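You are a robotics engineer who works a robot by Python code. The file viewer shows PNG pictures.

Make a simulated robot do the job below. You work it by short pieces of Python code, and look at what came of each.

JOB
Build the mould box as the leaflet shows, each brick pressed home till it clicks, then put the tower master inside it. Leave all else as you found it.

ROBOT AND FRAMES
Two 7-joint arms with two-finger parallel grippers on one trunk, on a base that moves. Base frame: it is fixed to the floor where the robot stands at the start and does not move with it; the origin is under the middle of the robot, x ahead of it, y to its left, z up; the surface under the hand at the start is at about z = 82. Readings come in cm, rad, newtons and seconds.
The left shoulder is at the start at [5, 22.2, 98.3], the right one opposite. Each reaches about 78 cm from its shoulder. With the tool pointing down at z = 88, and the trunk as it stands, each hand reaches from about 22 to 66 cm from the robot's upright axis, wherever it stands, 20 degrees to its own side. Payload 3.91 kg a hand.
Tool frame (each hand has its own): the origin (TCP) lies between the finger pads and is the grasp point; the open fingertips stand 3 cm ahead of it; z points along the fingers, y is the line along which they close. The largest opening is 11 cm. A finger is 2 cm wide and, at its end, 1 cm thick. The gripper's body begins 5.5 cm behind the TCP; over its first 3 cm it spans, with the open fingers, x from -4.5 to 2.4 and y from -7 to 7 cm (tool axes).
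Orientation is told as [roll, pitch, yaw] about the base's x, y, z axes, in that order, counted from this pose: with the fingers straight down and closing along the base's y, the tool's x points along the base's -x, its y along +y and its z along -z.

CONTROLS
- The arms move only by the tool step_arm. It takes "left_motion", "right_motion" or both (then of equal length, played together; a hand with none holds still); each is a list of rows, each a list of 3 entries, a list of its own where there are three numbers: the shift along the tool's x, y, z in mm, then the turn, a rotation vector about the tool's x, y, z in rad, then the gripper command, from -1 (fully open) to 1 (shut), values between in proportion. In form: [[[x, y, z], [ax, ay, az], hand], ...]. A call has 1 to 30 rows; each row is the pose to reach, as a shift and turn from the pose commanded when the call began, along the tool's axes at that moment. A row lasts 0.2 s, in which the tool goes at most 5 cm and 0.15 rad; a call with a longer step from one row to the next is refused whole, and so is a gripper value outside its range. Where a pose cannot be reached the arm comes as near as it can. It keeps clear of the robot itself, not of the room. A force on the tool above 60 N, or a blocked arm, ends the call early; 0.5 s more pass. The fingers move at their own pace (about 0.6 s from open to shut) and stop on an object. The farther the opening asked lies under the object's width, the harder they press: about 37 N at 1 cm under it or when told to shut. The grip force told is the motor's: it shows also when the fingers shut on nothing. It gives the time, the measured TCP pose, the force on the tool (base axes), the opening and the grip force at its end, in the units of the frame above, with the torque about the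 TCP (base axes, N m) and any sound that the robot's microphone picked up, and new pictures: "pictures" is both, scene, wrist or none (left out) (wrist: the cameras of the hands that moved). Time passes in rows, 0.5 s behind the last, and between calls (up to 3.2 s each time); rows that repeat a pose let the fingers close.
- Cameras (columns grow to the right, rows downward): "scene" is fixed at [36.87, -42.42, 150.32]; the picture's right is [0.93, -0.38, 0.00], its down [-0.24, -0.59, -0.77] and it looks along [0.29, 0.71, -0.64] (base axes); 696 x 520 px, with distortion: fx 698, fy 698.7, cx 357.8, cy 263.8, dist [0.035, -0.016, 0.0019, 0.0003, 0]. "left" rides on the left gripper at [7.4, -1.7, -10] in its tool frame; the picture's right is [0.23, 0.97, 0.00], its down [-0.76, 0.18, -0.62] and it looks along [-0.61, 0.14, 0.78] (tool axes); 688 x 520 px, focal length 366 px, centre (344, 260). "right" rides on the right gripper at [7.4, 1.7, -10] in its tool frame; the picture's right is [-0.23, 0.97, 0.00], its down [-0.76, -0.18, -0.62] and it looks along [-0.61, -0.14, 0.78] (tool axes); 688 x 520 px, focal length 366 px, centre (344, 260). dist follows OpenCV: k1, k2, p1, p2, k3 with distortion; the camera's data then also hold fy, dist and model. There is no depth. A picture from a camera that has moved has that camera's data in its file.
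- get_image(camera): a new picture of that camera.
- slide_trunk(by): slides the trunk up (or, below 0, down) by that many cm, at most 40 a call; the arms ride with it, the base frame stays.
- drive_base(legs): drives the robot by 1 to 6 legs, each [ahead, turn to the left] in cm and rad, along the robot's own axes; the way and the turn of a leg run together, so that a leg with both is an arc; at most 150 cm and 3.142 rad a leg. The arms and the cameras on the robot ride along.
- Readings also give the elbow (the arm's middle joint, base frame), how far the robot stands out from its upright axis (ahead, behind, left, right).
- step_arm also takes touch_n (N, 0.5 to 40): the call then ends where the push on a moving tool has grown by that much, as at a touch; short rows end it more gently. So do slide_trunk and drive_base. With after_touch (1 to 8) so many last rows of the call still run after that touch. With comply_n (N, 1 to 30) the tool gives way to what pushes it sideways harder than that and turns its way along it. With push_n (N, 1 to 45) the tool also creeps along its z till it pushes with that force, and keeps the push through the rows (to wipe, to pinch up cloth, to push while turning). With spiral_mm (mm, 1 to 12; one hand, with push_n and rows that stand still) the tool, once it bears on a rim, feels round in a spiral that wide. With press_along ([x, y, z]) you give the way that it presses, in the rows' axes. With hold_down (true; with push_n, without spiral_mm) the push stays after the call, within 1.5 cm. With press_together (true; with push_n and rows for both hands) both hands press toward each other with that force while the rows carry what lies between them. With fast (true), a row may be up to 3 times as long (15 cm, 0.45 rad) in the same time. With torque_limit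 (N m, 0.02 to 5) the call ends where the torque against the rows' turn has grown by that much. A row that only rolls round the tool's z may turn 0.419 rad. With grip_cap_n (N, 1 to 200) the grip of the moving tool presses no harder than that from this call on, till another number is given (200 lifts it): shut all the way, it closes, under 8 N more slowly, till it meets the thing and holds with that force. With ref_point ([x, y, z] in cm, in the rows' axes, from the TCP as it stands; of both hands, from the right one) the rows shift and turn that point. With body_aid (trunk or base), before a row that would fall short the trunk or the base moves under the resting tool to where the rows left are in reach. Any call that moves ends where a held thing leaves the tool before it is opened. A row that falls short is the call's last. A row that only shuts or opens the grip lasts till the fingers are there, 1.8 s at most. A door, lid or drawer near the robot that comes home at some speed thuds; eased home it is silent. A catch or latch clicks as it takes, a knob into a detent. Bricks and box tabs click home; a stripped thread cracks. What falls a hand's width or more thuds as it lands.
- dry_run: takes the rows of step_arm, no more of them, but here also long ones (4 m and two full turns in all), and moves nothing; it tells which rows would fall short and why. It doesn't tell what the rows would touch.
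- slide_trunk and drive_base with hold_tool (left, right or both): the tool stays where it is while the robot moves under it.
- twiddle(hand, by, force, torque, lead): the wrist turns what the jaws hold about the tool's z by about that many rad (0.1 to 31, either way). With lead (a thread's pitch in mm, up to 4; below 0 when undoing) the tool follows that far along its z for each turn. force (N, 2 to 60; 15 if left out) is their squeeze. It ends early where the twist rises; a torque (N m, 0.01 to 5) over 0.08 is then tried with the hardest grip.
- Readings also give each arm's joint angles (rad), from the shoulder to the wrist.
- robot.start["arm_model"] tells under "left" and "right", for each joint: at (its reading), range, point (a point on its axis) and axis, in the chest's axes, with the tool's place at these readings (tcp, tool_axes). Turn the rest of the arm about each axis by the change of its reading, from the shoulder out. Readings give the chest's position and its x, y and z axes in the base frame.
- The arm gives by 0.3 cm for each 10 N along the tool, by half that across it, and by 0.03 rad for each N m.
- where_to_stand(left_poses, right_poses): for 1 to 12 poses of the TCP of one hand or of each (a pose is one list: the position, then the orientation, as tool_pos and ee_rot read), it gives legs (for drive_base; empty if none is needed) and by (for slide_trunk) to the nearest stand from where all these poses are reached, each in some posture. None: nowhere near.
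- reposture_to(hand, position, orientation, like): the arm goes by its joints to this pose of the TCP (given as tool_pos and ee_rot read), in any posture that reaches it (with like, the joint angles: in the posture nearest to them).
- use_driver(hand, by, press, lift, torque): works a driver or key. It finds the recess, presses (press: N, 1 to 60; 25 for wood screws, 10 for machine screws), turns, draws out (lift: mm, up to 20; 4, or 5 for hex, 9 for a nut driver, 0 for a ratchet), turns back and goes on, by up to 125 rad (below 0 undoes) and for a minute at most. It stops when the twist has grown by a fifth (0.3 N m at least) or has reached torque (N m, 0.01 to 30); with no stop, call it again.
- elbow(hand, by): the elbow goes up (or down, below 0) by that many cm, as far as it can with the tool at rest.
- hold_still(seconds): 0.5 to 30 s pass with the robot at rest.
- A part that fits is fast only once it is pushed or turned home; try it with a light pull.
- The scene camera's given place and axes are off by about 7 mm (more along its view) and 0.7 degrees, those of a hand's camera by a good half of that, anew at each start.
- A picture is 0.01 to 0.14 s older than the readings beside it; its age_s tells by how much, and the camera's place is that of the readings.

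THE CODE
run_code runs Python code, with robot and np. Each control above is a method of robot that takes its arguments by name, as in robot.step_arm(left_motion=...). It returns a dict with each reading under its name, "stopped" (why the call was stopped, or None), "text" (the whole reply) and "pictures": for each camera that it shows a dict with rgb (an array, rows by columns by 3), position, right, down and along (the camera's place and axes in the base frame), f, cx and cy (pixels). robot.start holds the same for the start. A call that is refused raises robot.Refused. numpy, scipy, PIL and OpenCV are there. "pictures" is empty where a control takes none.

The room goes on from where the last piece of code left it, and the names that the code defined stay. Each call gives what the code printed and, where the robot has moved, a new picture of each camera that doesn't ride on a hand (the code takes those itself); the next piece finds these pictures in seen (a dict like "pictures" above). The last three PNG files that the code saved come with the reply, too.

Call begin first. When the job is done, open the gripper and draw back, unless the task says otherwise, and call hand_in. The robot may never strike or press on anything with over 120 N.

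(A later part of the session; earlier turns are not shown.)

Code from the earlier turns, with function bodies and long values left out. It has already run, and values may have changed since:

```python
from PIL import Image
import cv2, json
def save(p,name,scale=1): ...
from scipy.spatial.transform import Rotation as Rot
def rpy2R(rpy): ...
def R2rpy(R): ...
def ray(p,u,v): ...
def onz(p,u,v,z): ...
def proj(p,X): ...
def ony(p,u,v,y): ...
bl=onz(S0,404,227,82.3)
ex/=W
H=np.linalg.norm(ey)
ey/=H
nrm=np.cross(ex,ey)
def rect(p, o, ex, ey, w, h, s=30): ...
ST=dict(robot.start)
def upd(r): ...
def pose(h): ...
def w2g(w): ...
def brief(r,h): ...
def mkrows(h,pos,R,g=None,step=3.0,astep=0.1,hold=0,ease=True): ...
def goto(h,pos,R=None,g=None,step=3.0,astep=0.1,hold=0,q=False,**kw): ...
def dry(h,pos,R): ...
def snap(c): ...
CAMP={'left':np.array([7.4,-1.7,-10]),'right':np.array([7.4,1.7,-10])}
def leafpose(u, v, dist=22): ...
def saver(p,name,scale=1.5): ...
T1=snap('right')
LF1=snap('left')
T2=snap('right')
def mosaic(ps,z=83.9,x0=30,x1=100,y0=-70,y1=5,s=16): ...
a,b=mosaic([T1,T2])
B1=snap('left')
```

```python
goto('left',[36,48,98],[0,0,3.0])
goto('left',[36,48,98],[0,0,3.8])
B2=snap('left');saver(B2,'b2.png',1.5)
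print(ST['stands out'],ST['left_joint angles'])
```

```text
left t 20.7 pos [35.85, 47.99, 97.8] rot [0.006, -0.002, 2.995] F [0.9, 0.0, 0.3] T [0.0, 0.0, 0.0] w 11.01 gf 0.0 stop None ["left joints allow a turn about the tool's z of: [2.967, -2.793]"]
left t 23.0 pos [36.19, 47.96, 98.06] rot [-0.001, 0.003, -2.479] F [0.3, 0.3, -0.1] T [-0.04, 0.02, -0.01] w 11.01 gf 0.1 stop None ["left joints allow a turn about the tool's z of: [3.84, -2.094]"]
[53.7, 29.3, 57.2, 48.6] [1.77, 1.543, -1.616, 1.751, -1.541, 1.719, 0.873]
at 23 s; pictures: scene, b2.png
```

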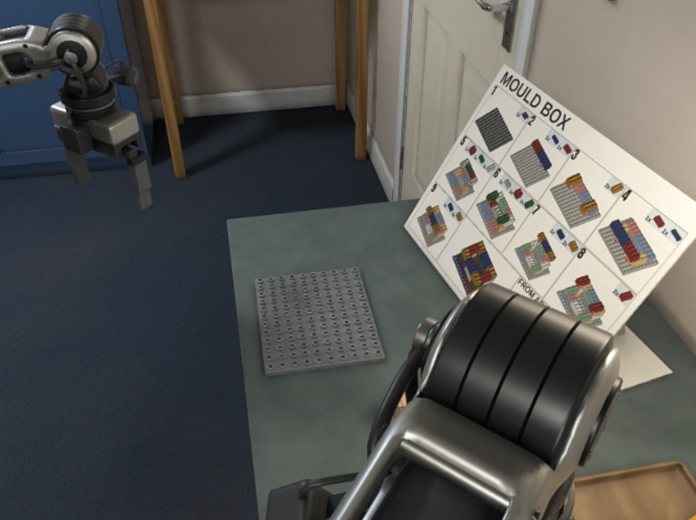

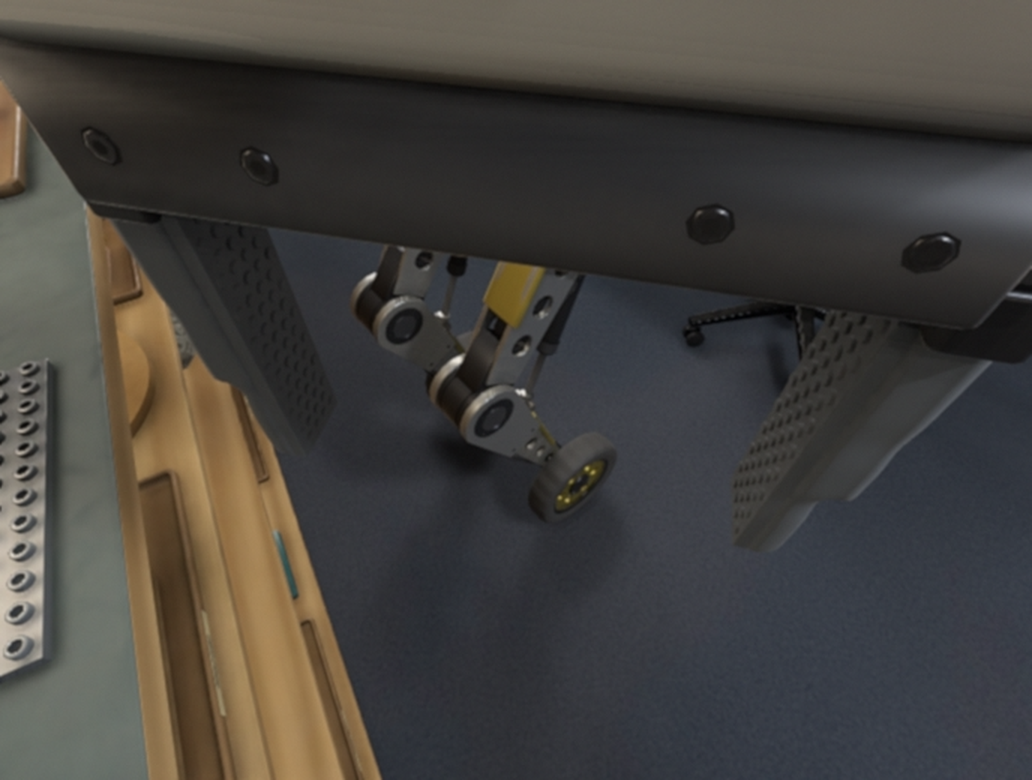

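```python
def unr(u,v,s): return 688-u/s-0.5, 520-v/s-0.5
def tri(obs):
    A=np.zeros((3,3));b=np.zeros(3)
    for p,(u,v) in obs:
        d=ray(p,u,v);d/=np.linalg.norm(d);M=np.eye(3)-np.outer(d,d);A+=M;b+=M@np.array(p['position'])
    X=np.linalg.solve(A,b)
    return X,[np.round(proj(p,X)[0]-uv,1) for p,uv in obs]
print('left knee outer',tri([(B1,unr(515,505,1.5)),(B2,unr(495,417,1.5))]))
print('right knee inner',tri([(B1,unr(340,487,1.5)),(B2,unr(405,326,1.5))]))
print('wheel',tri([(B1,unr(546,505,1.5)),(B2,unr(582,484,1.5))]))
X=tri([(B1,unr(515,505,1.5)),(B2,unr(495,417,1.5))])[0]
print('knee front',onz(B1,*unr(480,541,1.5),X[2]),onz(B1,*unr(290,525,1.5),X[2]))
nT=np.array([np.cos(-0.192),np.sin(-0.192),0]);tT=np.array([-nT[1],nT[0],0])
for u,v in [(380,778),(300,580),(240,420)]:
    print([ (z,round(onz(B2,*unr(u,v,1.5),z)@nT,1)) for z in (0,5,10)])
for u,v in [(148,778),(88,210)]:
    print(onz(B2,*unr(u,v,1.5),82)@nT)
print('chairs',onz(B1,*unr(605,328,1.5),2),onz(B1,*unr(70,328,1.5),2),onz(B1,*unr(72,260,1.5),2),onz(B2,*unr(693,338,1.5),2))
```

```text
left knee outer (array([14.253, 16.154, 43.418]), [array([0. , 0.2]), array([ 0.1, -0.2])])
right knee inner (array([14.486, -7.282, 44.143]), [array([-0.1, -1.6]), array([-0.7,  1. ])])
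wheel (array([-2.499, 21.045, 11.079]), [array([0. , 0.2]), array([ 0.1, -0.2])])
knee front [19.687 12.169 43.418] [ 19.736 -12.529  43.418]
[(0, np.float64(46.4)), (5, np.float64(45.6)), (10, np.float64(44.8))]
[(0, np.float64(49.7)), (5, np.float64(48.7)), (10, np.float64(47.8))]
[(0, np.float64(52.6)), (5, np.float64(51.6)), (10, np.float64(50.5))]
41.729042949104226
42.18692345610052
chairs [-62.029  34.749   2.   ] [ -48.3  -111.35    2.  ] [ -76.152 -127.894    2.   ] [-59.431   4.732   2.   ]
at 23 s; pictures: none, as the robot has not moved
```

```python
goto('left',[34,30,102],[0,0,2.4],q=True)
goto('left',[33,25,102],[0,0,1.0])
goto('right',[40,-30,106],[0,0,-0.6])
print(ST['stands out'],ST['left_elbow'],ST['right_elbow'],ST['chest position'])
r=upd(robot.drive_base(legs=[[24.0,1.374]]));print(r['text'])
```

```text
left t 30.2 pos [32.97, 25.15, 102.07] rot [0.001, 0.003, 0.999] F [-0.5, -0.1, 0.4] T [0.03, -0.02, -0.02] w 11.01 gf 0.0 stop None ["left joints allow a turn about the tool's z of: [1.92, -4.014]"]
right t 32.2 pos [40.07, -29.93, 106.15] rot [0.004, -0.002, -0.599] F [-0.4, 0.1, 0.0] T [0.0, 0.03, -0.01] w 11.01 gf 0.1 stop None ["right joints allow a turn about the tool's z of: [4.712, -1.222]"]
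[45.1, 29.3, 55.3, 54.6] [17.95, 49.01, 114.53] [18.65, -48.02, 118.29] [-0.04, -0.01, 112.62]
time_s: 36.0
left_tool_pos: [-1.72, 51.13, 102.13]
left_ee_rot: [-0.004, 0.003, 2.394]
left_wrist_force: [0.9, -0.3, -0.1]
left_torque: [0.03, 0.01, 0.0]
left_width: 11.01
left_finger_force: 0.0
left_joint angles: [1.714, 1.18, -1.398, 2.227, -1.335, 1.773, -1.061]
left_elbow: [-27.71, 40.58, 114.74]
right_tool_pos: [53.54, 47.96, 106.17]
right_ee_rot: [0.003, -0.001, 0.794]
right_wrist_force: [-0.6, -0.3, 0.1]
right_torque: [-0.01, 0.01, -0.02]
right_width: 11.01
right_finger_force: 0.0
right_joint angles: [1.99, 1.122, -1.663, 1.876, -1.311, 1.784, -1.77]
right_elbow: [67.79, 23.5, 118.74]
trunk travel left (down, up): [-36.8, 11.5]
robot x, y, heading: [16.92, 13.84, 1.391]
stands out: [45.0, 29.3, 55.3, 54.6]
chest position: [16.89, 14.12, 112.53]
chest axes: [[0.1794, 0.9838, 0.0003], [-0.9838, 0.1794, 0.0003], [0.0002, -0.0003, 1.0]]
at 36 s; pictures: scene
```

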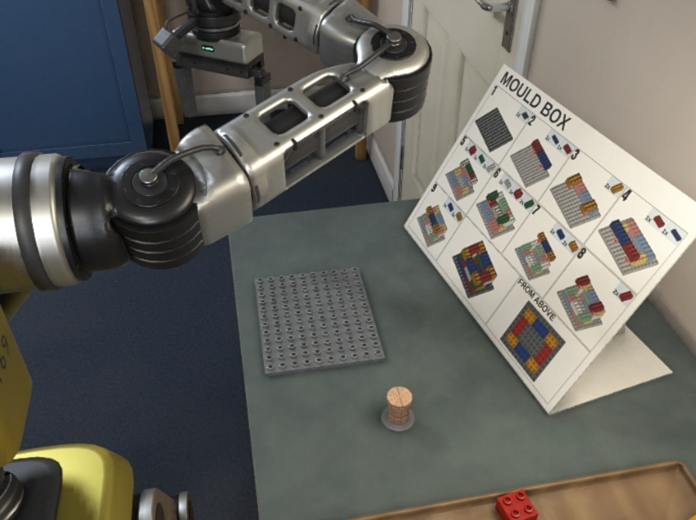

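```python
from scipy.optimize import least_squares
AM=robot.start['arm_model']
def fk(h,q):
    m=AM[h];R=np.eye(3);t=np.zeros(3);el=None
    for i in range(7):
        a=np.array(m['axis'][i]);a=a/np.linalg.norm(a);p=np.array(m['point'][i])
        if i==3: el=R@p+t
        Ri=Rot.from_rotvec(a*(q[i]-m['at'][i])).as_matrix()
        t=t+R@(p-Ri@p);R=R@Ri
    A=Rot.from_matrix(np.array(m['tool_axes']).T).as_matrix()
    return R@np.array(m['tcp'])+t,R@A,el
def chest(): return np.array(ST['chest position']),np.array(ST['chest axes']).T
def fkw(h,q,ch=None):
    c,C=ch or chest();p,R,el=fk(h,q);return c+C@p,C@R,c+C@el
p,R,el=fkw('right',ST['right_joint angles']);print(p,R2rpy(R),el,ST['right_tool_pos'])
def ik(h,pos,R,q0,ch=None,w=0.05):
    rg=np.array(AM[h]['range']);q0=np.clip(np.array(q0),rg[:,0]+.031,rg[:,1]-.031)
    def f(q):
        p,Rq,el=fkw(h,q,ch)
        return np.r_[p-pos,20*Rot.from_matrix(Rq@R.T).as_rotvec(),w*(q-q0)]
    s=least_squares(f,q0,bounds=(rg[:,0]+.03,rg[:,1]-.03))
    return s.x,np.linalg.norm(f(s.x)[:6]),fkw(h,s.x,ch)[2]
def leafR(psi):
    vd=np.array([-0.39,-0.09,0.916]);vd/=np.linalg.norm(vd)
    R=rpy2R([0,-0.62,0]);a=R@vd;b=-nrm
    ax=np.cross(a,b);R=Rot.from_rotvec(ax/np.linalg.norm(ax)*np.arccos(a@b)).as_matrix()@R
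    return Rot.from_rotvec(b*psi).as_matrix()@R,vd
def leafposeR(u,v,dist,psi):
    tgt=bl+ey*(H-v)+ex*u
    R,vd=leafR(psi)
    return tgt-R@vd*dist-R@CAMP['right'],R
for psi in [0,0.8,1.57,2.4,3.14,-1.57,-0.8]:
    for uv in [(10,14),(30,14)]:
        p,R=leafposeR(*uv,22,psi);q,e,el=ik('right',p,R,ST['right_joint angles']);print(psi,uv,p,q,round(e,2),el)
```

```text
[ 53.52   48.063 106.05 ] [ 0.003 -0.003  0.793] [ 67.597  23.686 118.345] [53.54, 47.96, 106.17]
0 (10, 14) [ 79.426  29.104 103.066] [ 1.868  2.    -1.554  2.14  -2.156  1.712 -1.819] 0.0 [ 65.271   0.1   109.451]
0 (30, 14) [ 79.574   9.104 103.066] [ 2.429  2.536 -1.359  2.196 -2.29   1.962 -2.67 ] 0.0 [55.104 -3.604 95.129]
0.8 (10, 14) [ 78.774  27.212 101.931] [ 2.091  2.324 -1.719  2.328 -2.337  1.413 -1.245] 0.0 [ 59.421  -5.082 102.87 ]
0.8 (30, 14) [ 78.923   7.212 101.931] [ 2.796  2.536 -1.215  2.093 -2.29   1.977 -2.323] 3.07 [56.296  3.308 90.742]
1.57 (10, 14) [ 77.672  26.813 100.047] [ 2.128  2.536 -1.973  2.465 -2.832  1.141 -0.411] 0.1 [54.321 -7.397 99.473]
1.57 (30, 14) [ 77.821   6.814 100.047] [ 2.937  2.536 -1.082  2.08  -2.247  1.977 -1.798] 6.93 [56.725  6.165 89.744]
2.4 (10, 14) [76.683 28.196 98.379] [-0.682  2.536 -0.681  2.446 -2.832  1.567  2.559] 0.53 [ 60.241  27.728 129.983]
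2.4 (30, 14) [76.832  8.196 98.379] [ 0.996  2.536 -1.642  2.483 -2.832  1.212  1.306] 10.1 [ 54.415  -7.614 125.081]
3.14 (10, 14) [76.492 30.302 98.08 ] [ 1.572  1.191 -2.536  1.911 -2.693  1.977 -2.972] 18.44 [ 68.585  22.089 110.89 ]
3.14 (30, 14) [76.641 10.303 98.08 ] [-1.122  2.44  -0.98   2.483 -2.832  1.679 -2.437] 0.79 [ 63.386  31.043 120.914]
-1.57 (10, 14) [ 78.249  32.596 101.104] [ 2.425  1.515 -2.536  1.908 -2.389  1.977 -2.901] 3.79 [ 69.368  12.772 113.56 ]
-1.57 (30, 14) [ 78.398  12.597 101.104] [ 1.185  2.364 -1.469  2.399 -2.44   1.667 -2.965] 0.0 [ 58.317  -6.921 120.15 ]
-0.8 (10, 14) [ 79.188  31.36  102.689] [ 1.667  1.73  -1.501  2.013 -2.221  1.977 -2.372] 0.0 [ 68.369   7.012 112.395]
-0.8 (30, 14) [ 79.337  11.361 102.689] [ 1.561  2.477 -1.392  2.276 -2.176  1.642 -2.72 ] 0.0 [ 55.254 -10.358 113.082]
at 36 s; pictures: none, as the robot has not moved
```

```python
def tab(p): return np.array([np.array(p)[:2]@nT[:2],np.array(p)[:2]@tT[:2]])
def base(): 
    b=ST['robot x, y, heading'];return tab(b[:2]),round(b[2]-(np.pi/2-0.192),4)
r=upd(robot.drive_base(legs=[[-18.0,0]]));print(base(),r['stopped']);brief(r,'right')
for psi in [0,0.5]:
    for uv in [(10,8),(10,22),(30,8),(30,22)]:
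        p,R=leafposeR(*uv,22,psi);q,e,el=ik('right',p,R,ST['right_joint angles']);print(psi,uv,p,q,round(e,2),el)
p,R=leafposeR(11,9,22,0.2);dry('right',p,R)
```

```text
(array([14.255, -0.591]), 0.0162) None
right t 37.8 pos [50.27, 30.61, 106.22] rot [0.005, -0.003, 0.798] F [-1.0, 0.6, -0.2] T [0.0, 0.0, 0.0] w 11.01 gf 0.0 stop None []
0 (10, 8) [ 82.461  29.126 108.241] [ 2.043  1.357 -1.785  1.421 -2.127  1.626 -1.854] 0.0 [ 66.042   0.063 115.947]
0 (10, 22) [75.378 29.073 96.165] [ 1.808  1.424 -1.875  1.751 -2.192  1.51  -1.449] 0.0 [ 66.299  -1.315 113.469]
0 (30, 8) [ 82.61    9.127 108.241] [ 1.895  1.968 -1.393  1.878 -2.134  1.735 -2.108] 0.0 [ 62.63  -16.436 109.811]
0 (30, 22) [75.527  9.074 96.165] [ 1.779  2.154 -1.731  2.227 -2.274  1.491 -1.736] 0.0 [ 59.516 -20.991 109.212]
0.5 (10, 8) [ 82.143  27.813 107.683] [ 1.971  1.537 -1.692  1.642 -2.204  1.473 -1.367] 0.0 [ 66.217  -4.724 113.519]
0.5 (10, 22) [75.06  27.761 95.607] [ 1.775  1.58  -1.882  1.933 -2.37   1.349 -0.93 ] 0.0 [ 66.119  -5.842 112.31 ]
0.5 (30, 8) [ 82.292   7.814 107.683] [ 2.007  2.14  -1.452  1.99  -2.126  1.543 -1.727] 0.0 [ 59.933 -19.819 106.714]
0.5 (30, 22) [75.209  7.761 95.607] [ 1.955  2.384 -1.841  2.311 -2.392  1.305 -1.441] 0.0 [ 54.753 -24.472 104.467]
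every row is in reach
at 38 s; pictures: scene
```

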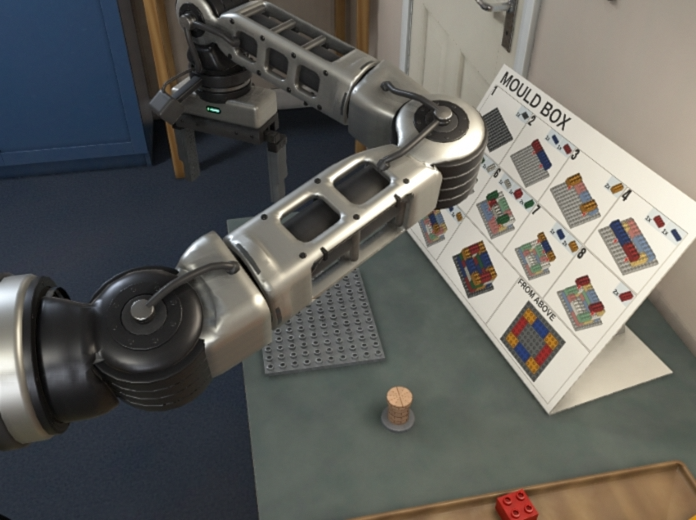

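```python
LP={}
def leafcrop(p,u0,v0,w,h,s=60):
    return rect(p,bl+ey*(H-v0)+ex*u0,ex,-ey,w,h,s)
p,R=leafposeR(15,8,30,0.2);goto('right',p,R)
for uv in [(15,7),(26,7),(35,7)]:
    p,R=leafposeR(*uv,22,0.2);goto('right',p,R);print(ST['right_elbow']);LP[uv]=snap('right')
Image.fromarray(np.hstack([leafcrop(LP[uv],uv[0]-5.5,2,11,10,45) for uv in [(15,7),(26,7),(35,7)]])).save('a.png')
saver(LP[(26,7)],'b.png',1.5)
```

```text
right t 41.3 pos [75.45, 23.76, 112.15] rot [0.27, -0.624, -0.173] F [0.2, 1.0, 0.1] T [0.0, 0.02, -0.03] w 11.01 gf 0.1 stop None ["right joints allow a turn about the tool's z of: [4.538, -1.396]"]
right t 43.1 pos [82.93, 23.46, 108.87] rot [0.277, -0.631, -0.188] F [-0.1, -0.4, 0.1] T [-0.03, -0.01, 0.02] w 11.01 gf 0.2 stop None ["right joints allow a turn about the tool's z of: [4.712, -1.222]"]
[66.22, -6.11, 112.93]
right t 44.5 pos [83.19, 12.37, 108.89] rot [0.274, -0.624, -0.181] F [-0.2, 0.3, -0.2] T [0.02, -0.01, 0.03] w 11.01 gf 0.0 stop None ["right joints allow a turn about the tool's z of: [5.061, -1.047]"]
[63.56, -14.72, 109.39]
right t 45.7 pos [82.85, 3.67, 109.02] rot [0.274, -0.624, -0.18] F [0.9, 0.5, 0.7] T [0.01, 0.0, 0.02] w 11.01 gf 0.1 stop None ["right joints allow a turn about the tool's z of: [5.236, -0.873]"]
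[60.25, -19.84, 106.84]
at 46 s; pictures: scene, a.png, b.png
```

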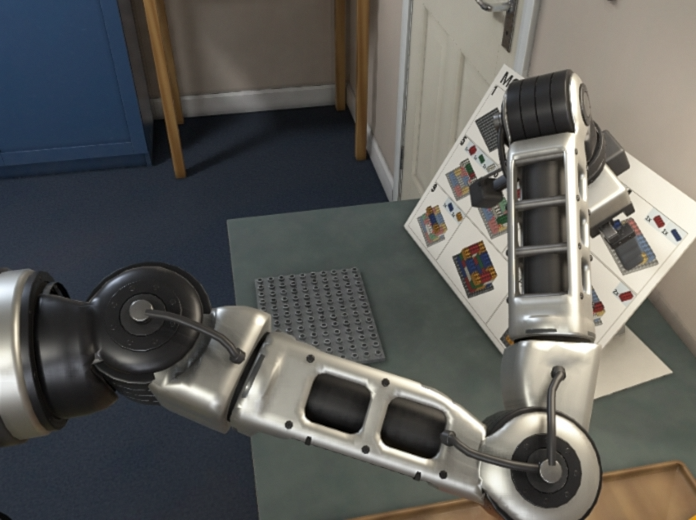

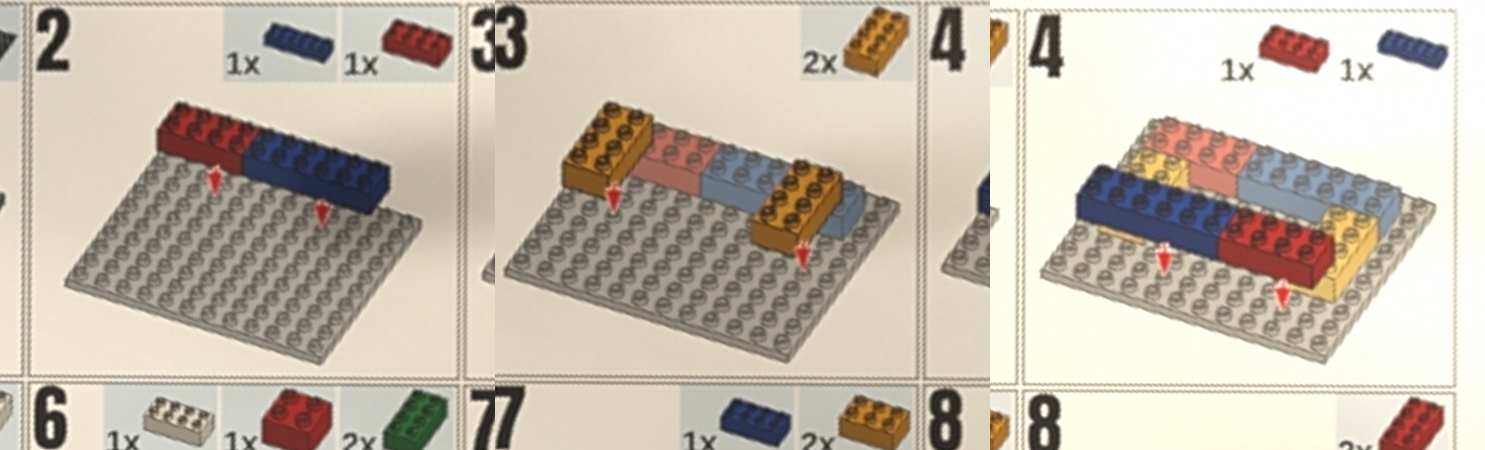

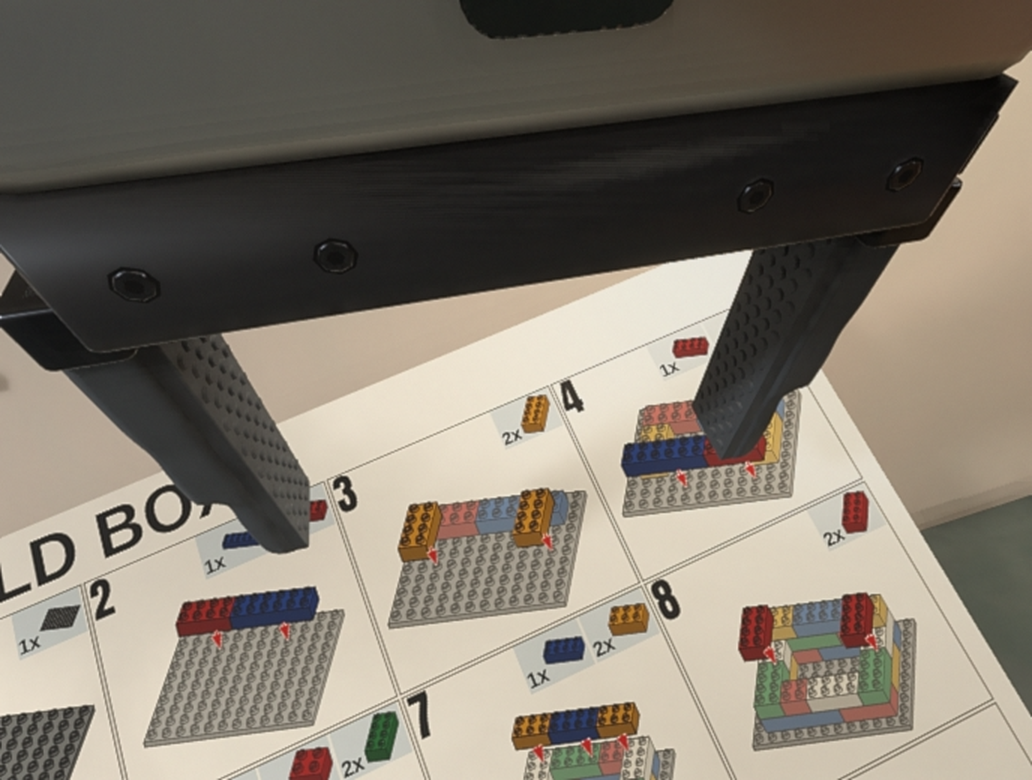

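```python
mid=[(35,16),(26,16),(15,16),(6,16)];low=[(6,24),(18,24),(31,24)]
for uv in mid+low:
    p,R=leafposeR(*uv,22,0.2);goto('right',p,R,q=True);LP[uv]=snap('right');print(ST['right_elbow'])
c=lambda uv:leafcrop(LP[uv],uv[0]-5.5,11.3,11,9.2,65)
Image.fromarray(np.vstack([np.hstack([c((6,16)),c((15,16))]),np.hstack([c((26,16)),c((35,16))])])).save('a.png')
Image.fromarray(np.hstack([leafcrop(LP[(6,24)],0.5,20,10,9,55),leafcrop(LP[(18,24)],12,20,12,9,55),leafcrop(LP[(31,24)],27.5,20,10,9,55)])).save('b.png')
```

```text
[56.25, -22.76, 103.08]
[61.5, -17.51, 106.49]
[65.59, -7.87, 112.16]
[66.09, 0.52, 115.78]
[65.96, 0.96, 114.61]
[64.81, -11.3, 110.99]
[57.08, -23.87, 108.83]
at 55 s; pictures: scene, a.png, b.png
```

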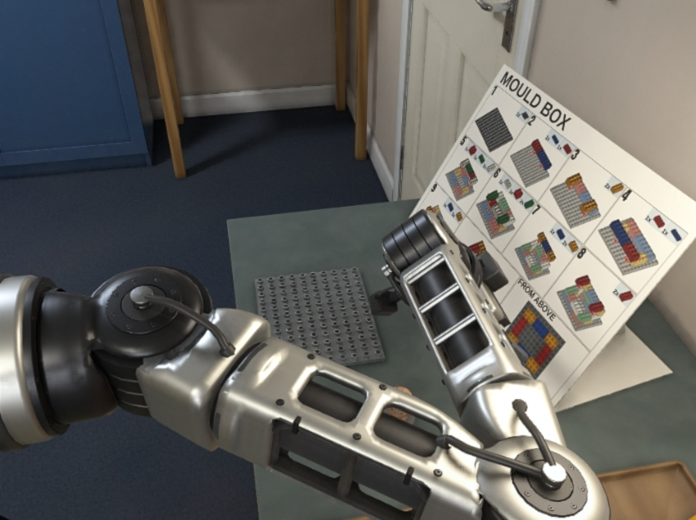

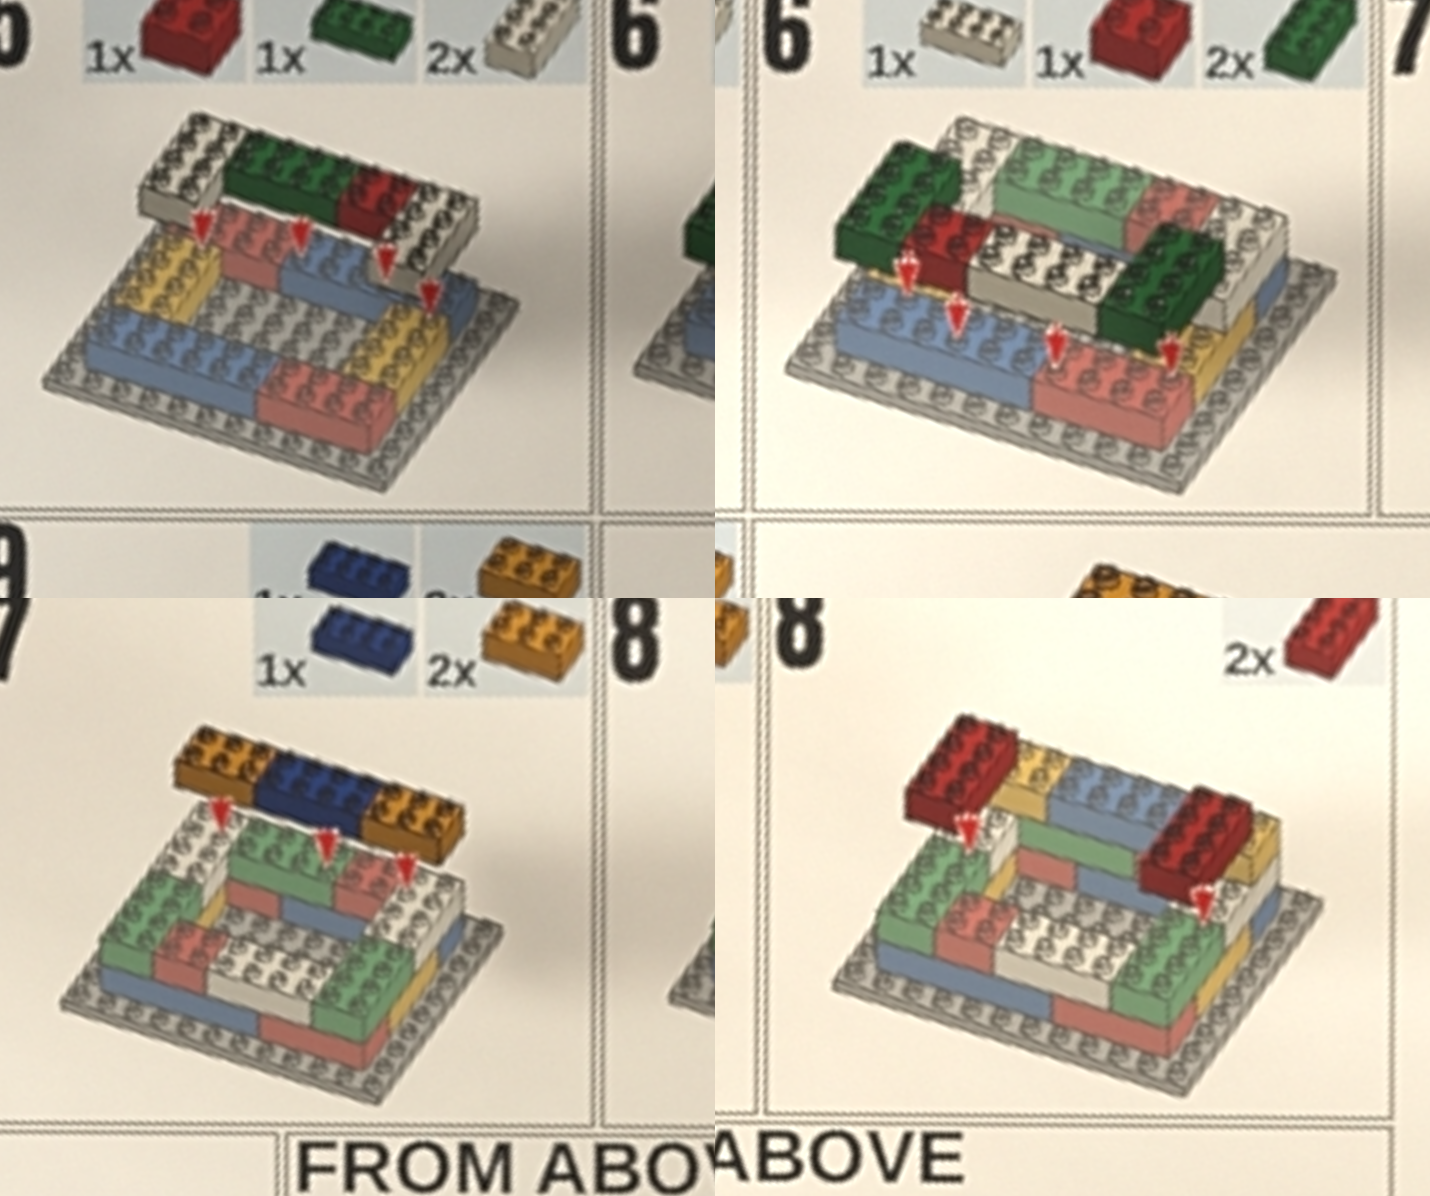

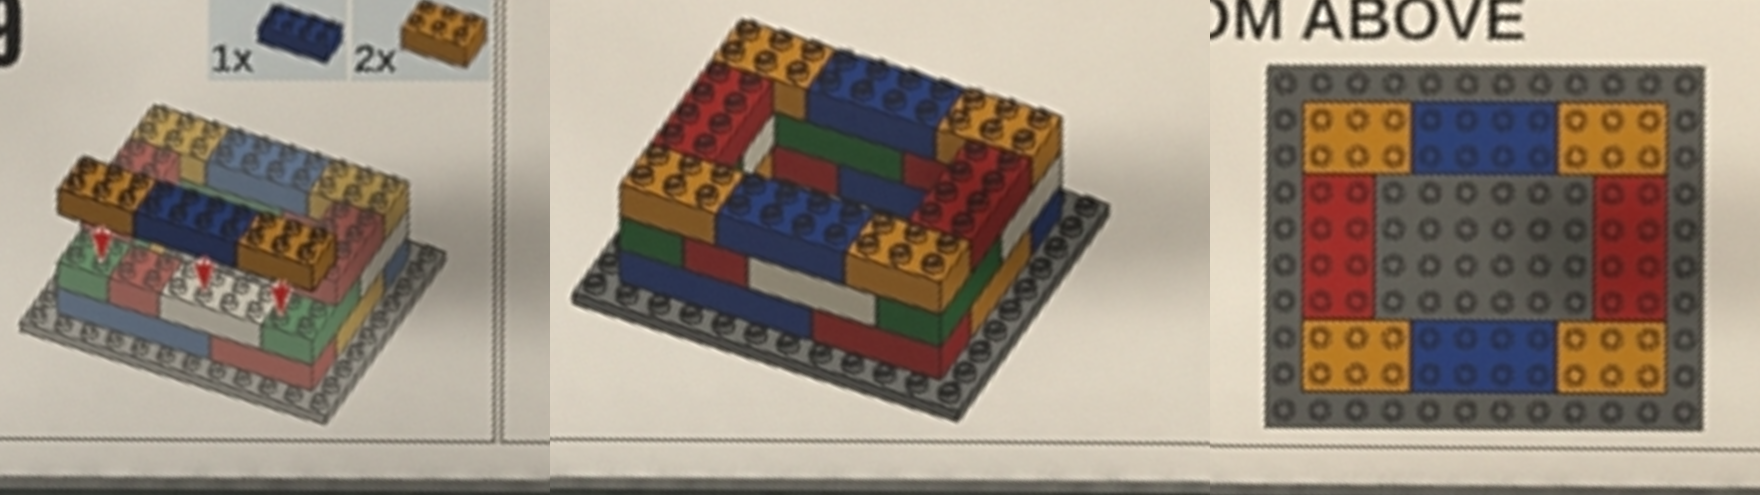

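```python
p,R=pose('right');goto('right',p+np.array([-10,6,8]),R,q=True)
PC=np.array([58.7,26.0,82.3]);PY=-0.192
goto('right',[60,24,98],[0,0,PY]);print(ST['right_elbow'],ST['right_joint angles'])
goto('right',PC+[2,0,11],[0,0,PY]);print(ST['right_elbow'],ST['right_joint angles'])
C0=snap('right');saver(C0,'a.png',2)
```

```text
right t 58.4 pos [60.04, 24.27, 98.09] rot [-0.005, -0.006, -0.192] F [-0.1, -0.2, 0.8] T [0.01, 0.02, 0.01] w 11.01 gf 0.1 stop None ["right joints allow a turn about the tool's z of: [4.014, -1.92]"]
[66.6, -3.42, 113.25] [1.796, 1.496, -1.655, 1.965, -1.503, 1.702, -1.082]
right t 59.3 pos [60.63, 25.97, 93.23] rot [-0.006, 0.004, -0.193] F [-0.4, 0.6, -0.2] T [0.01, -0.01, 0.0] w 11.01 gf 0.1 stop None ["right joints allow a turn about the tool's z of: [4.014, -1.745]"]
[66.31, -1.9, 112.83] [1.688, 1.454, -1.71, 1.899, -1.56, 1.548, -1.112]
at 59 s; pictures: scene, a.png
```

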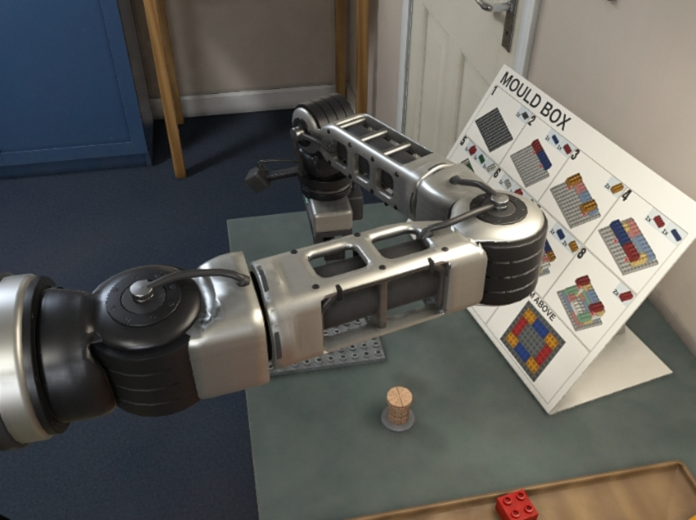

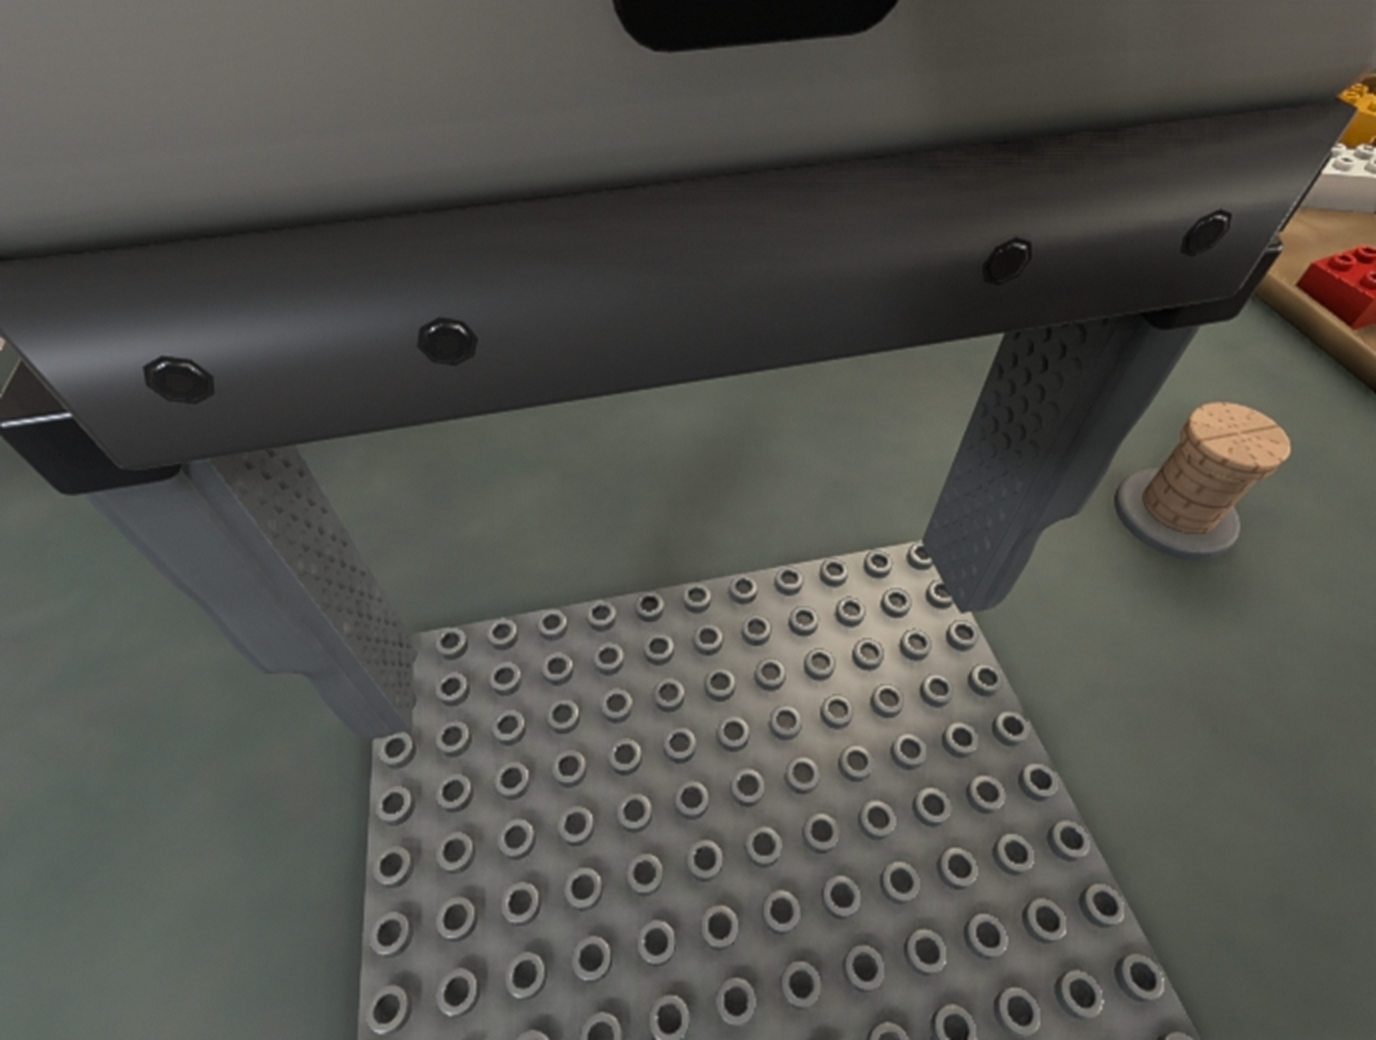

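```python
def shot(h='right'):
    r=robot.get_image(camera=h);p=dict(r['pictures'][h])
    p['tp']=np.array(ST[h+'_tool_pos'],float);p['tR']=rpy2R(ST[h+'_ee_rot']);p['q']=np.array(ST[h+'_joint angles']);p['ch']=chest();p['w']=ST[h+'_width']
    return p
print(robot.get_image(camera='right').keys())
CAL=[]
def Rz(a): return Rot.from_euler('z',a).as_matrix()
for yaw in [PY+1.57,PY+0.8,PY,PY-0.8,PY-1.57,PY-2.35,PY-3.14]:
    for (dz,tl_,rl) in [(8,0,0),(14,0.25,0.2*np.sign(np.sin(3*yaw)))]:
        R=Rz(yaw)@rpy2R([rl,tl_,0])
        vd=np.array([-0.3,-0.09,0.95]);d=R@vd
        cam=PC-d/(-d[2])*(dz+10)
        p=cam-R@CAMP['right']
        r=goto('right',p,R,q=True,hold=2)
        CAL.append(shot());print(round(yaw,2),r['right_tool_pos'],p,r['right_joint angles'],r['right_elbow'])
```

```text
dict_keys(['stopped', 'text', 'taken', 'pictures'])
1.38 [58.87, 27.67, 90.3] [59.024 27.685 90.3  ] [1.552, 1.389, -1.684, 1.888, -1.618, 1.435, -2.625] [66.24, -0.18, 113.0]
1.38 [56.22, 29.73, 95.29] [56.098 29.777 95.3  ] [1.644, 1.089, -1.667, 1.728, -1.555, 1.859, -2.513] [63.87, 8.43, 114.36]
0.61 [59.98, 27.08, 90.33] [60.105 26.984 90.3  ] [1.504, 1.408, -1.632, 1.869, -1.611, 1.456, -1.895] [66.4, -0.66, 112.77]
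0.61 [62.66, 26.2, 94.52] [62.622 26.162 94.646] [1.532, 1.485, -1.55, 1.653, -1.26, 1.529, -2.169] [66.13, -3.15, 113.02]
-0.19 [60.43, 25.64, 90.33] [60.385 25.678 90.3  ] [1.454, 1.463, -1.576, 1.913, -1.625, 1.457, -1.101] [66.41, -2.34, 112.75]
-0.19 [62.41, 28.67, 95.46] [62.475 28.605 95.3  ] [1.506, 1.288, -1.499, 1.475, -1.306, 1.728, -1.368] [66.18, 2.83, 113.19]
-0.99 [59.58, 24.48, 90.17] [59.643 24.567 90.3  ] [1.395, 1.491, -1.543, 1.972, -1.648, 1.442, -0.267] [66.31, -3.28, 113.39]
-0.99 [63.22, 25.27, 95.42] [63.199 25.107 95.3  ] [1.442, 1.559, -1.452, 1.71, -1.265, 1.473, -0.641] [66.36, -5.16, 113.76]
-1.76 [58.43, 24.21, 90.23] [58.379 24.314 90.3  ] [1.339, 1.489, -1.485, 2.007, -1.648, 1.45, 0.536] [66.06, -3.45, 112.91]
-1.76 [55.99, 23.1, 94.65] [56.002 23.149 94.646] [1.379, 1.567, -1.422, 2.349, -1.922, 1.513, 0.833] [66.04, -5.63, 113.94]
-2.54 [57.4, 25.07, 90.25] [57.286 25.027 90.3  ] [1.276, 1.445, -1.429, 2.004, -1.665, 1.452, 1.36] [66.11, -2.2, 113.04]
-2.54 [57.73, 21.37, 95.34] [57.901 21.483 95.3  ] [1.306, 1.792, -1.381, 2.34, -1.791, 1.229, 1.374] [65.02, -11.86, 115.81]
-3.33 [57.11, 26.25, 90.3] [57.014 26.32  90.3  ] [1.232, 1.398, -1.37, 1.969, -1.674, 1.473, 2.15] [66.05, -0.52, 112.43]
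-3.33 [55.81, 28.61, 94.67] [55.847 28.696 94.646] [1.365, 1.122, -1.367, 1.829, -1.71, 1.922, 2.295] [64.5, 7.23, 111.96]
at 89 s; pictures: scene
```

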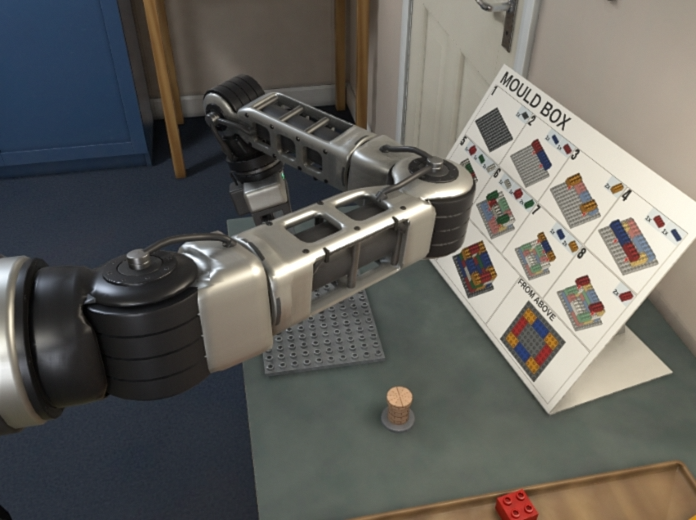

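```python
def mkcam(p,Rc,pc):
    q=dict(p);q['right'],q['down'],q['along']=Rc[:,0],Rc[:,1],Rc[:,2];q['position']=pc;return q
def camR(p):
    M=np.stack([p['right'],p['down'],p['along']],1);U,_,Vt=np.linalg.svd(M);return U@Vt
PP=np.array([58.7,26.0,82.75]);Rp=Rz(PY)
ims=[]
for k in [4,12]:
    im=rect(CAL[k],PP+Rp@np.array([9,10.6,0]),-Rp[:,1],-Rp[:,0],21.2,18,35).copy()
    for i in range(12):
        for j in range(10): cv2.circle(im,(int((1.8+1.6*i)*35),int((1.8+1.6*j)*35)),2,(255,0,0),-1)
    ims.append(im)
Image.fromarray(np.hstack(ims)).save('a.png')
Image.fromarray(rect(CAL[4],PP+Rp@np.array([-2,3,0]),-Rp[:,1],-Rp[:,0],6,4,150)).save('b.png')
for p in CAL[:4]: print(p['tR'].T@(p['position']-p['tp']),Rot.from_matrix(p['tR'].T@camR(p)).as_rotvec(), fkw('right',p['q'],p['ch'])[0]-p['tp'])
```

```text
[ 7.296  1.532 -9.973] [-0.478 -0.603  1.723] [ 0.22  -0.051 -0.026]
[  7.269   1.678 -10.062] [-0.478 -0.601  1.723] [ 0.073 -0.028 -0.049]
[  7.354   1.676 -10.091] [-0.477 -0.602  1.726] [ 0.099 -0.103 -0.111]
[  7.445   1.877 -10.105] [-0.475 -0.604  1.724] [ 0.121 -0.064  0.066]
at 89 s; pictures: a.png, b.png
```

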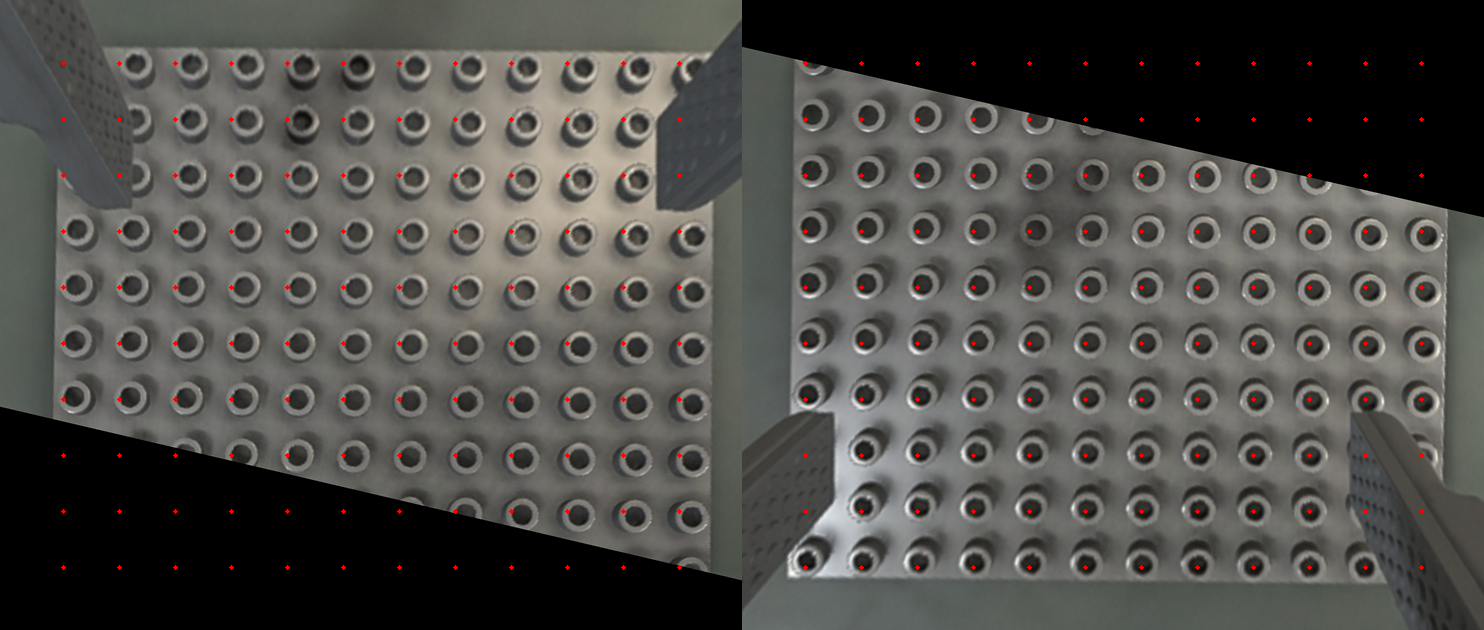

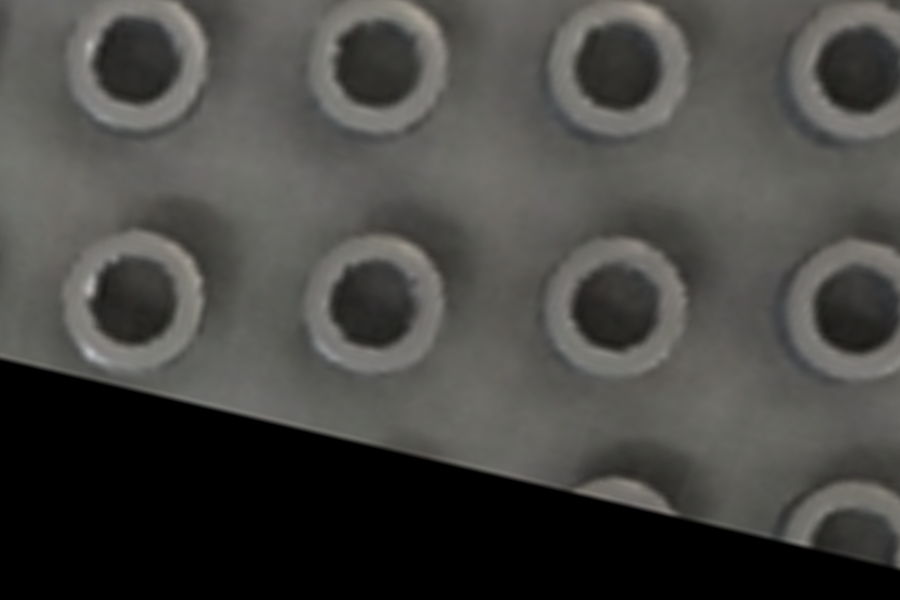

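```python
from scipy import ndimage as ndi
FF=366.1;CX,CY=343.5,259.5
def pcam(Xc): return np.stack([CX+FF*Xc[...,0]/Xc[...,2],CY+FF*Xc[...,1]/Xc[...,2]],-1)
def T(R,p):
    M=np.eye(4);M[:3,:3]=R;M[:3,3]=p;return M
def inv(M): return T(M[:3,:3].T,-M[:3,:3].T@M[:3,3])
def app(M,X): return np.asarray(X)@M[:3,:3].T+M[:3,3]
def v2T(v): return T(Rot.from_rotvec(v[3:6]).as_matrix(),v[:3])
def T2v(M): return np.r_[M[:3,3],Rot.from_matrix(M[:3,:3]).as_rotvec()]
def gray(p):
    if 'g' not in p:
        a=p['rgb'].astype(np.float32);p['g']=np.log(a.mean(2)+12).astype(np.float32)
    return p['g']
RES=0.025
def ringk(r):
    n=24;y,x=np.mgrid[-n:n+1,-n:n+1]*RES;d=np.hypot(x,y)+1e-9;w=np.exp(-0.5*((d-r)/0.018)**2);w/=w.sum()
    return (w*x/d).astype(np.float32),(w*y/d).astype(np.float32)
KI=ringk(0.295);KO=ringk(0.47)
def studscore(p,Tco,X,rng):
    n=int(rng/RES)+26
    y,x=np.mgrid[-n:n+1,-n:n+1]*RES
    P=np.stack([X[0]+x,X[1]+y,np.full(x.shape,X[2])],-1)
    uv=pcam(app(Tco,P)).astype(np.float32)
    g=cv2.remap(gray(p),uv[...,0],uv[...,1],cv2.INTER_CUBIC,borderMode=cv2.BORDER_REPLICATE)
    g=cv2.GaussianBlur(g,(0,0),0.8)
    gx=cv2.Sobel(g,cv2.CV_32F,1,0)/8;gy=cv2.Sobel(g,cv2.CV_32F,0,1)/8
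    m=np.sqrt(gx**2+gy**2);s=1/np.sqrt(m**2+np.percentile(m,85)**2+1e-6);gx=(gx*s).astype(np.float32);gy=(gy*s).astype(np.float32)
    sc=cv2.filter2D(gx,-1,KI[0]-KO[0])+cv2.filter2D(gy,-1,KI[1]-KO[1])
    return sc[25:-25,25:-25]
def peak(sc):
    c=sc[1:-1,1:-1];i,j=np.unravel_index(c.argmax(),c.shape);i+=1;j+=1
    def sub(a,b,c_): 
        d=a-2*b+c_;return float(np.clip(0.5*(a-c_)/d,-1,1)) if d<0 else 0
    n=sc.shape[0]//2
    return np.array([(j+sub(*sc[i,j-1:j+2])-n)*RES,(i+sub(*sc[i-1:i+2,j])-n)*RES]),sc[i,j]
def detect(p,Tco,Xs,rng=0.6,thr=0.6):
    out=[]
    for k,X in enumerate(Xs):
        Xc=app(Tco,X)
        if Xc[2]<3: continue
        uv=pcam(Xc);mg=FF*0.5/Xc[2]
        if not(mg<uv[0]<688-mg and mg<uv[1]<340): continue
        d,s=peak(studscore(p,Tco,X,rng))
        if s>thr: out.append((k,pcam(app(Tco,X+np.r_[d,0])),s,d))
    return out
def pnp(Tco,X,uv,fs=0.4):
    f=lambda v:(pcam(app(Tco@v2T(v),X))-uv).ravel()
    s=least_squares(f,np.zeros(6),loss='cauchy',f_scale=fs)
    return Tco@v2T(s.x),np.linalg.norm(f(s.x).reshape(-1,2),axis=1)
# plate frame: x = back (j), y = left (-i), z up; origin at the plate's middle, on its top face
SH=0.45
def ij2xy(i,j): return np.array([(j-4.5)*1.6,(5.5-i)*1.6])
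PST=np.array([np.r_[ij2xy(i,j),SH] for i in range(12) for j in range(10)])
Twp=T(Rz(-0.2),[58.65,25.8,82.3])
for p in CAL:
    Tco=inv(T(camR(p),p['position']))@Twp
    for rng in (0.6,0.2):
        D=detect(p,Tco,PST,rng);X=PST[[d[0] for d in D]];uv=np.array([d[1] for d in D])
        Tco,e=pnp(Tco,X,uv)
    ok=e<0.8;p['X'],p['uv'],p['Tco']=X[ok],uv[ok],Tco
    W_=T(camR(p),p['position'])@Tco
    print(len(D),ok.sum(),np.median(e).round(2),np.median([d[2] for d in D]).round(2),T2v(W_))
```

```text
86 86 0.09 1.58 [58.802 25.845 82.298 -0.007 -0.005 -0.207]
97 97 0.09 1.54 [58.849 25.713 82.347 -0.008 -0.007 -0.205]
95 95 0.12 1.54 [58.753 25.685 82.428 -0.011  0.003 -0.207]
103 103 0.09 1.59 [58.492 25.722 82.347 -0.013  0.002 -0.203]
90 90 0.09 1.54 [58.608 25.676 82.35  -0.006  0.009 -0.206]
107 107 0.09 1.58 [58.579 25.62  82.27  -0.008  0.006 -0.204]
94 94 0.1 1.55 [58.624 25.587 82.166 -0.     0.009 -0.206]
105 105 0.09 1.54 [58.581 25.663 82.23  -0.001  0.008 -0.204]
88 88 0.1 1.55 [58.668 25.596 82.354  0.007  0.008 -0.206]
99 99 0.1 1.59 [58.51  25.754 82.268  0.01   0.007 -0.201]
98 98 0.09 1.54 [58.552 25.826 82.238  0.011 -0.001 -0.207]
105 105 0.09 1.56 [58.582 25.771 82.299  0.011 -0.002 -0.205]
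90 90 0.1 1.54 [58.647 25.846 82.275  0.007 -0.008 -0.208]
103 103 0.08 1.61 [58.673 25.793 82.207  0.009 -0.009 -0.202]
at 89 s; pictures: none, as the robot has not moved
```

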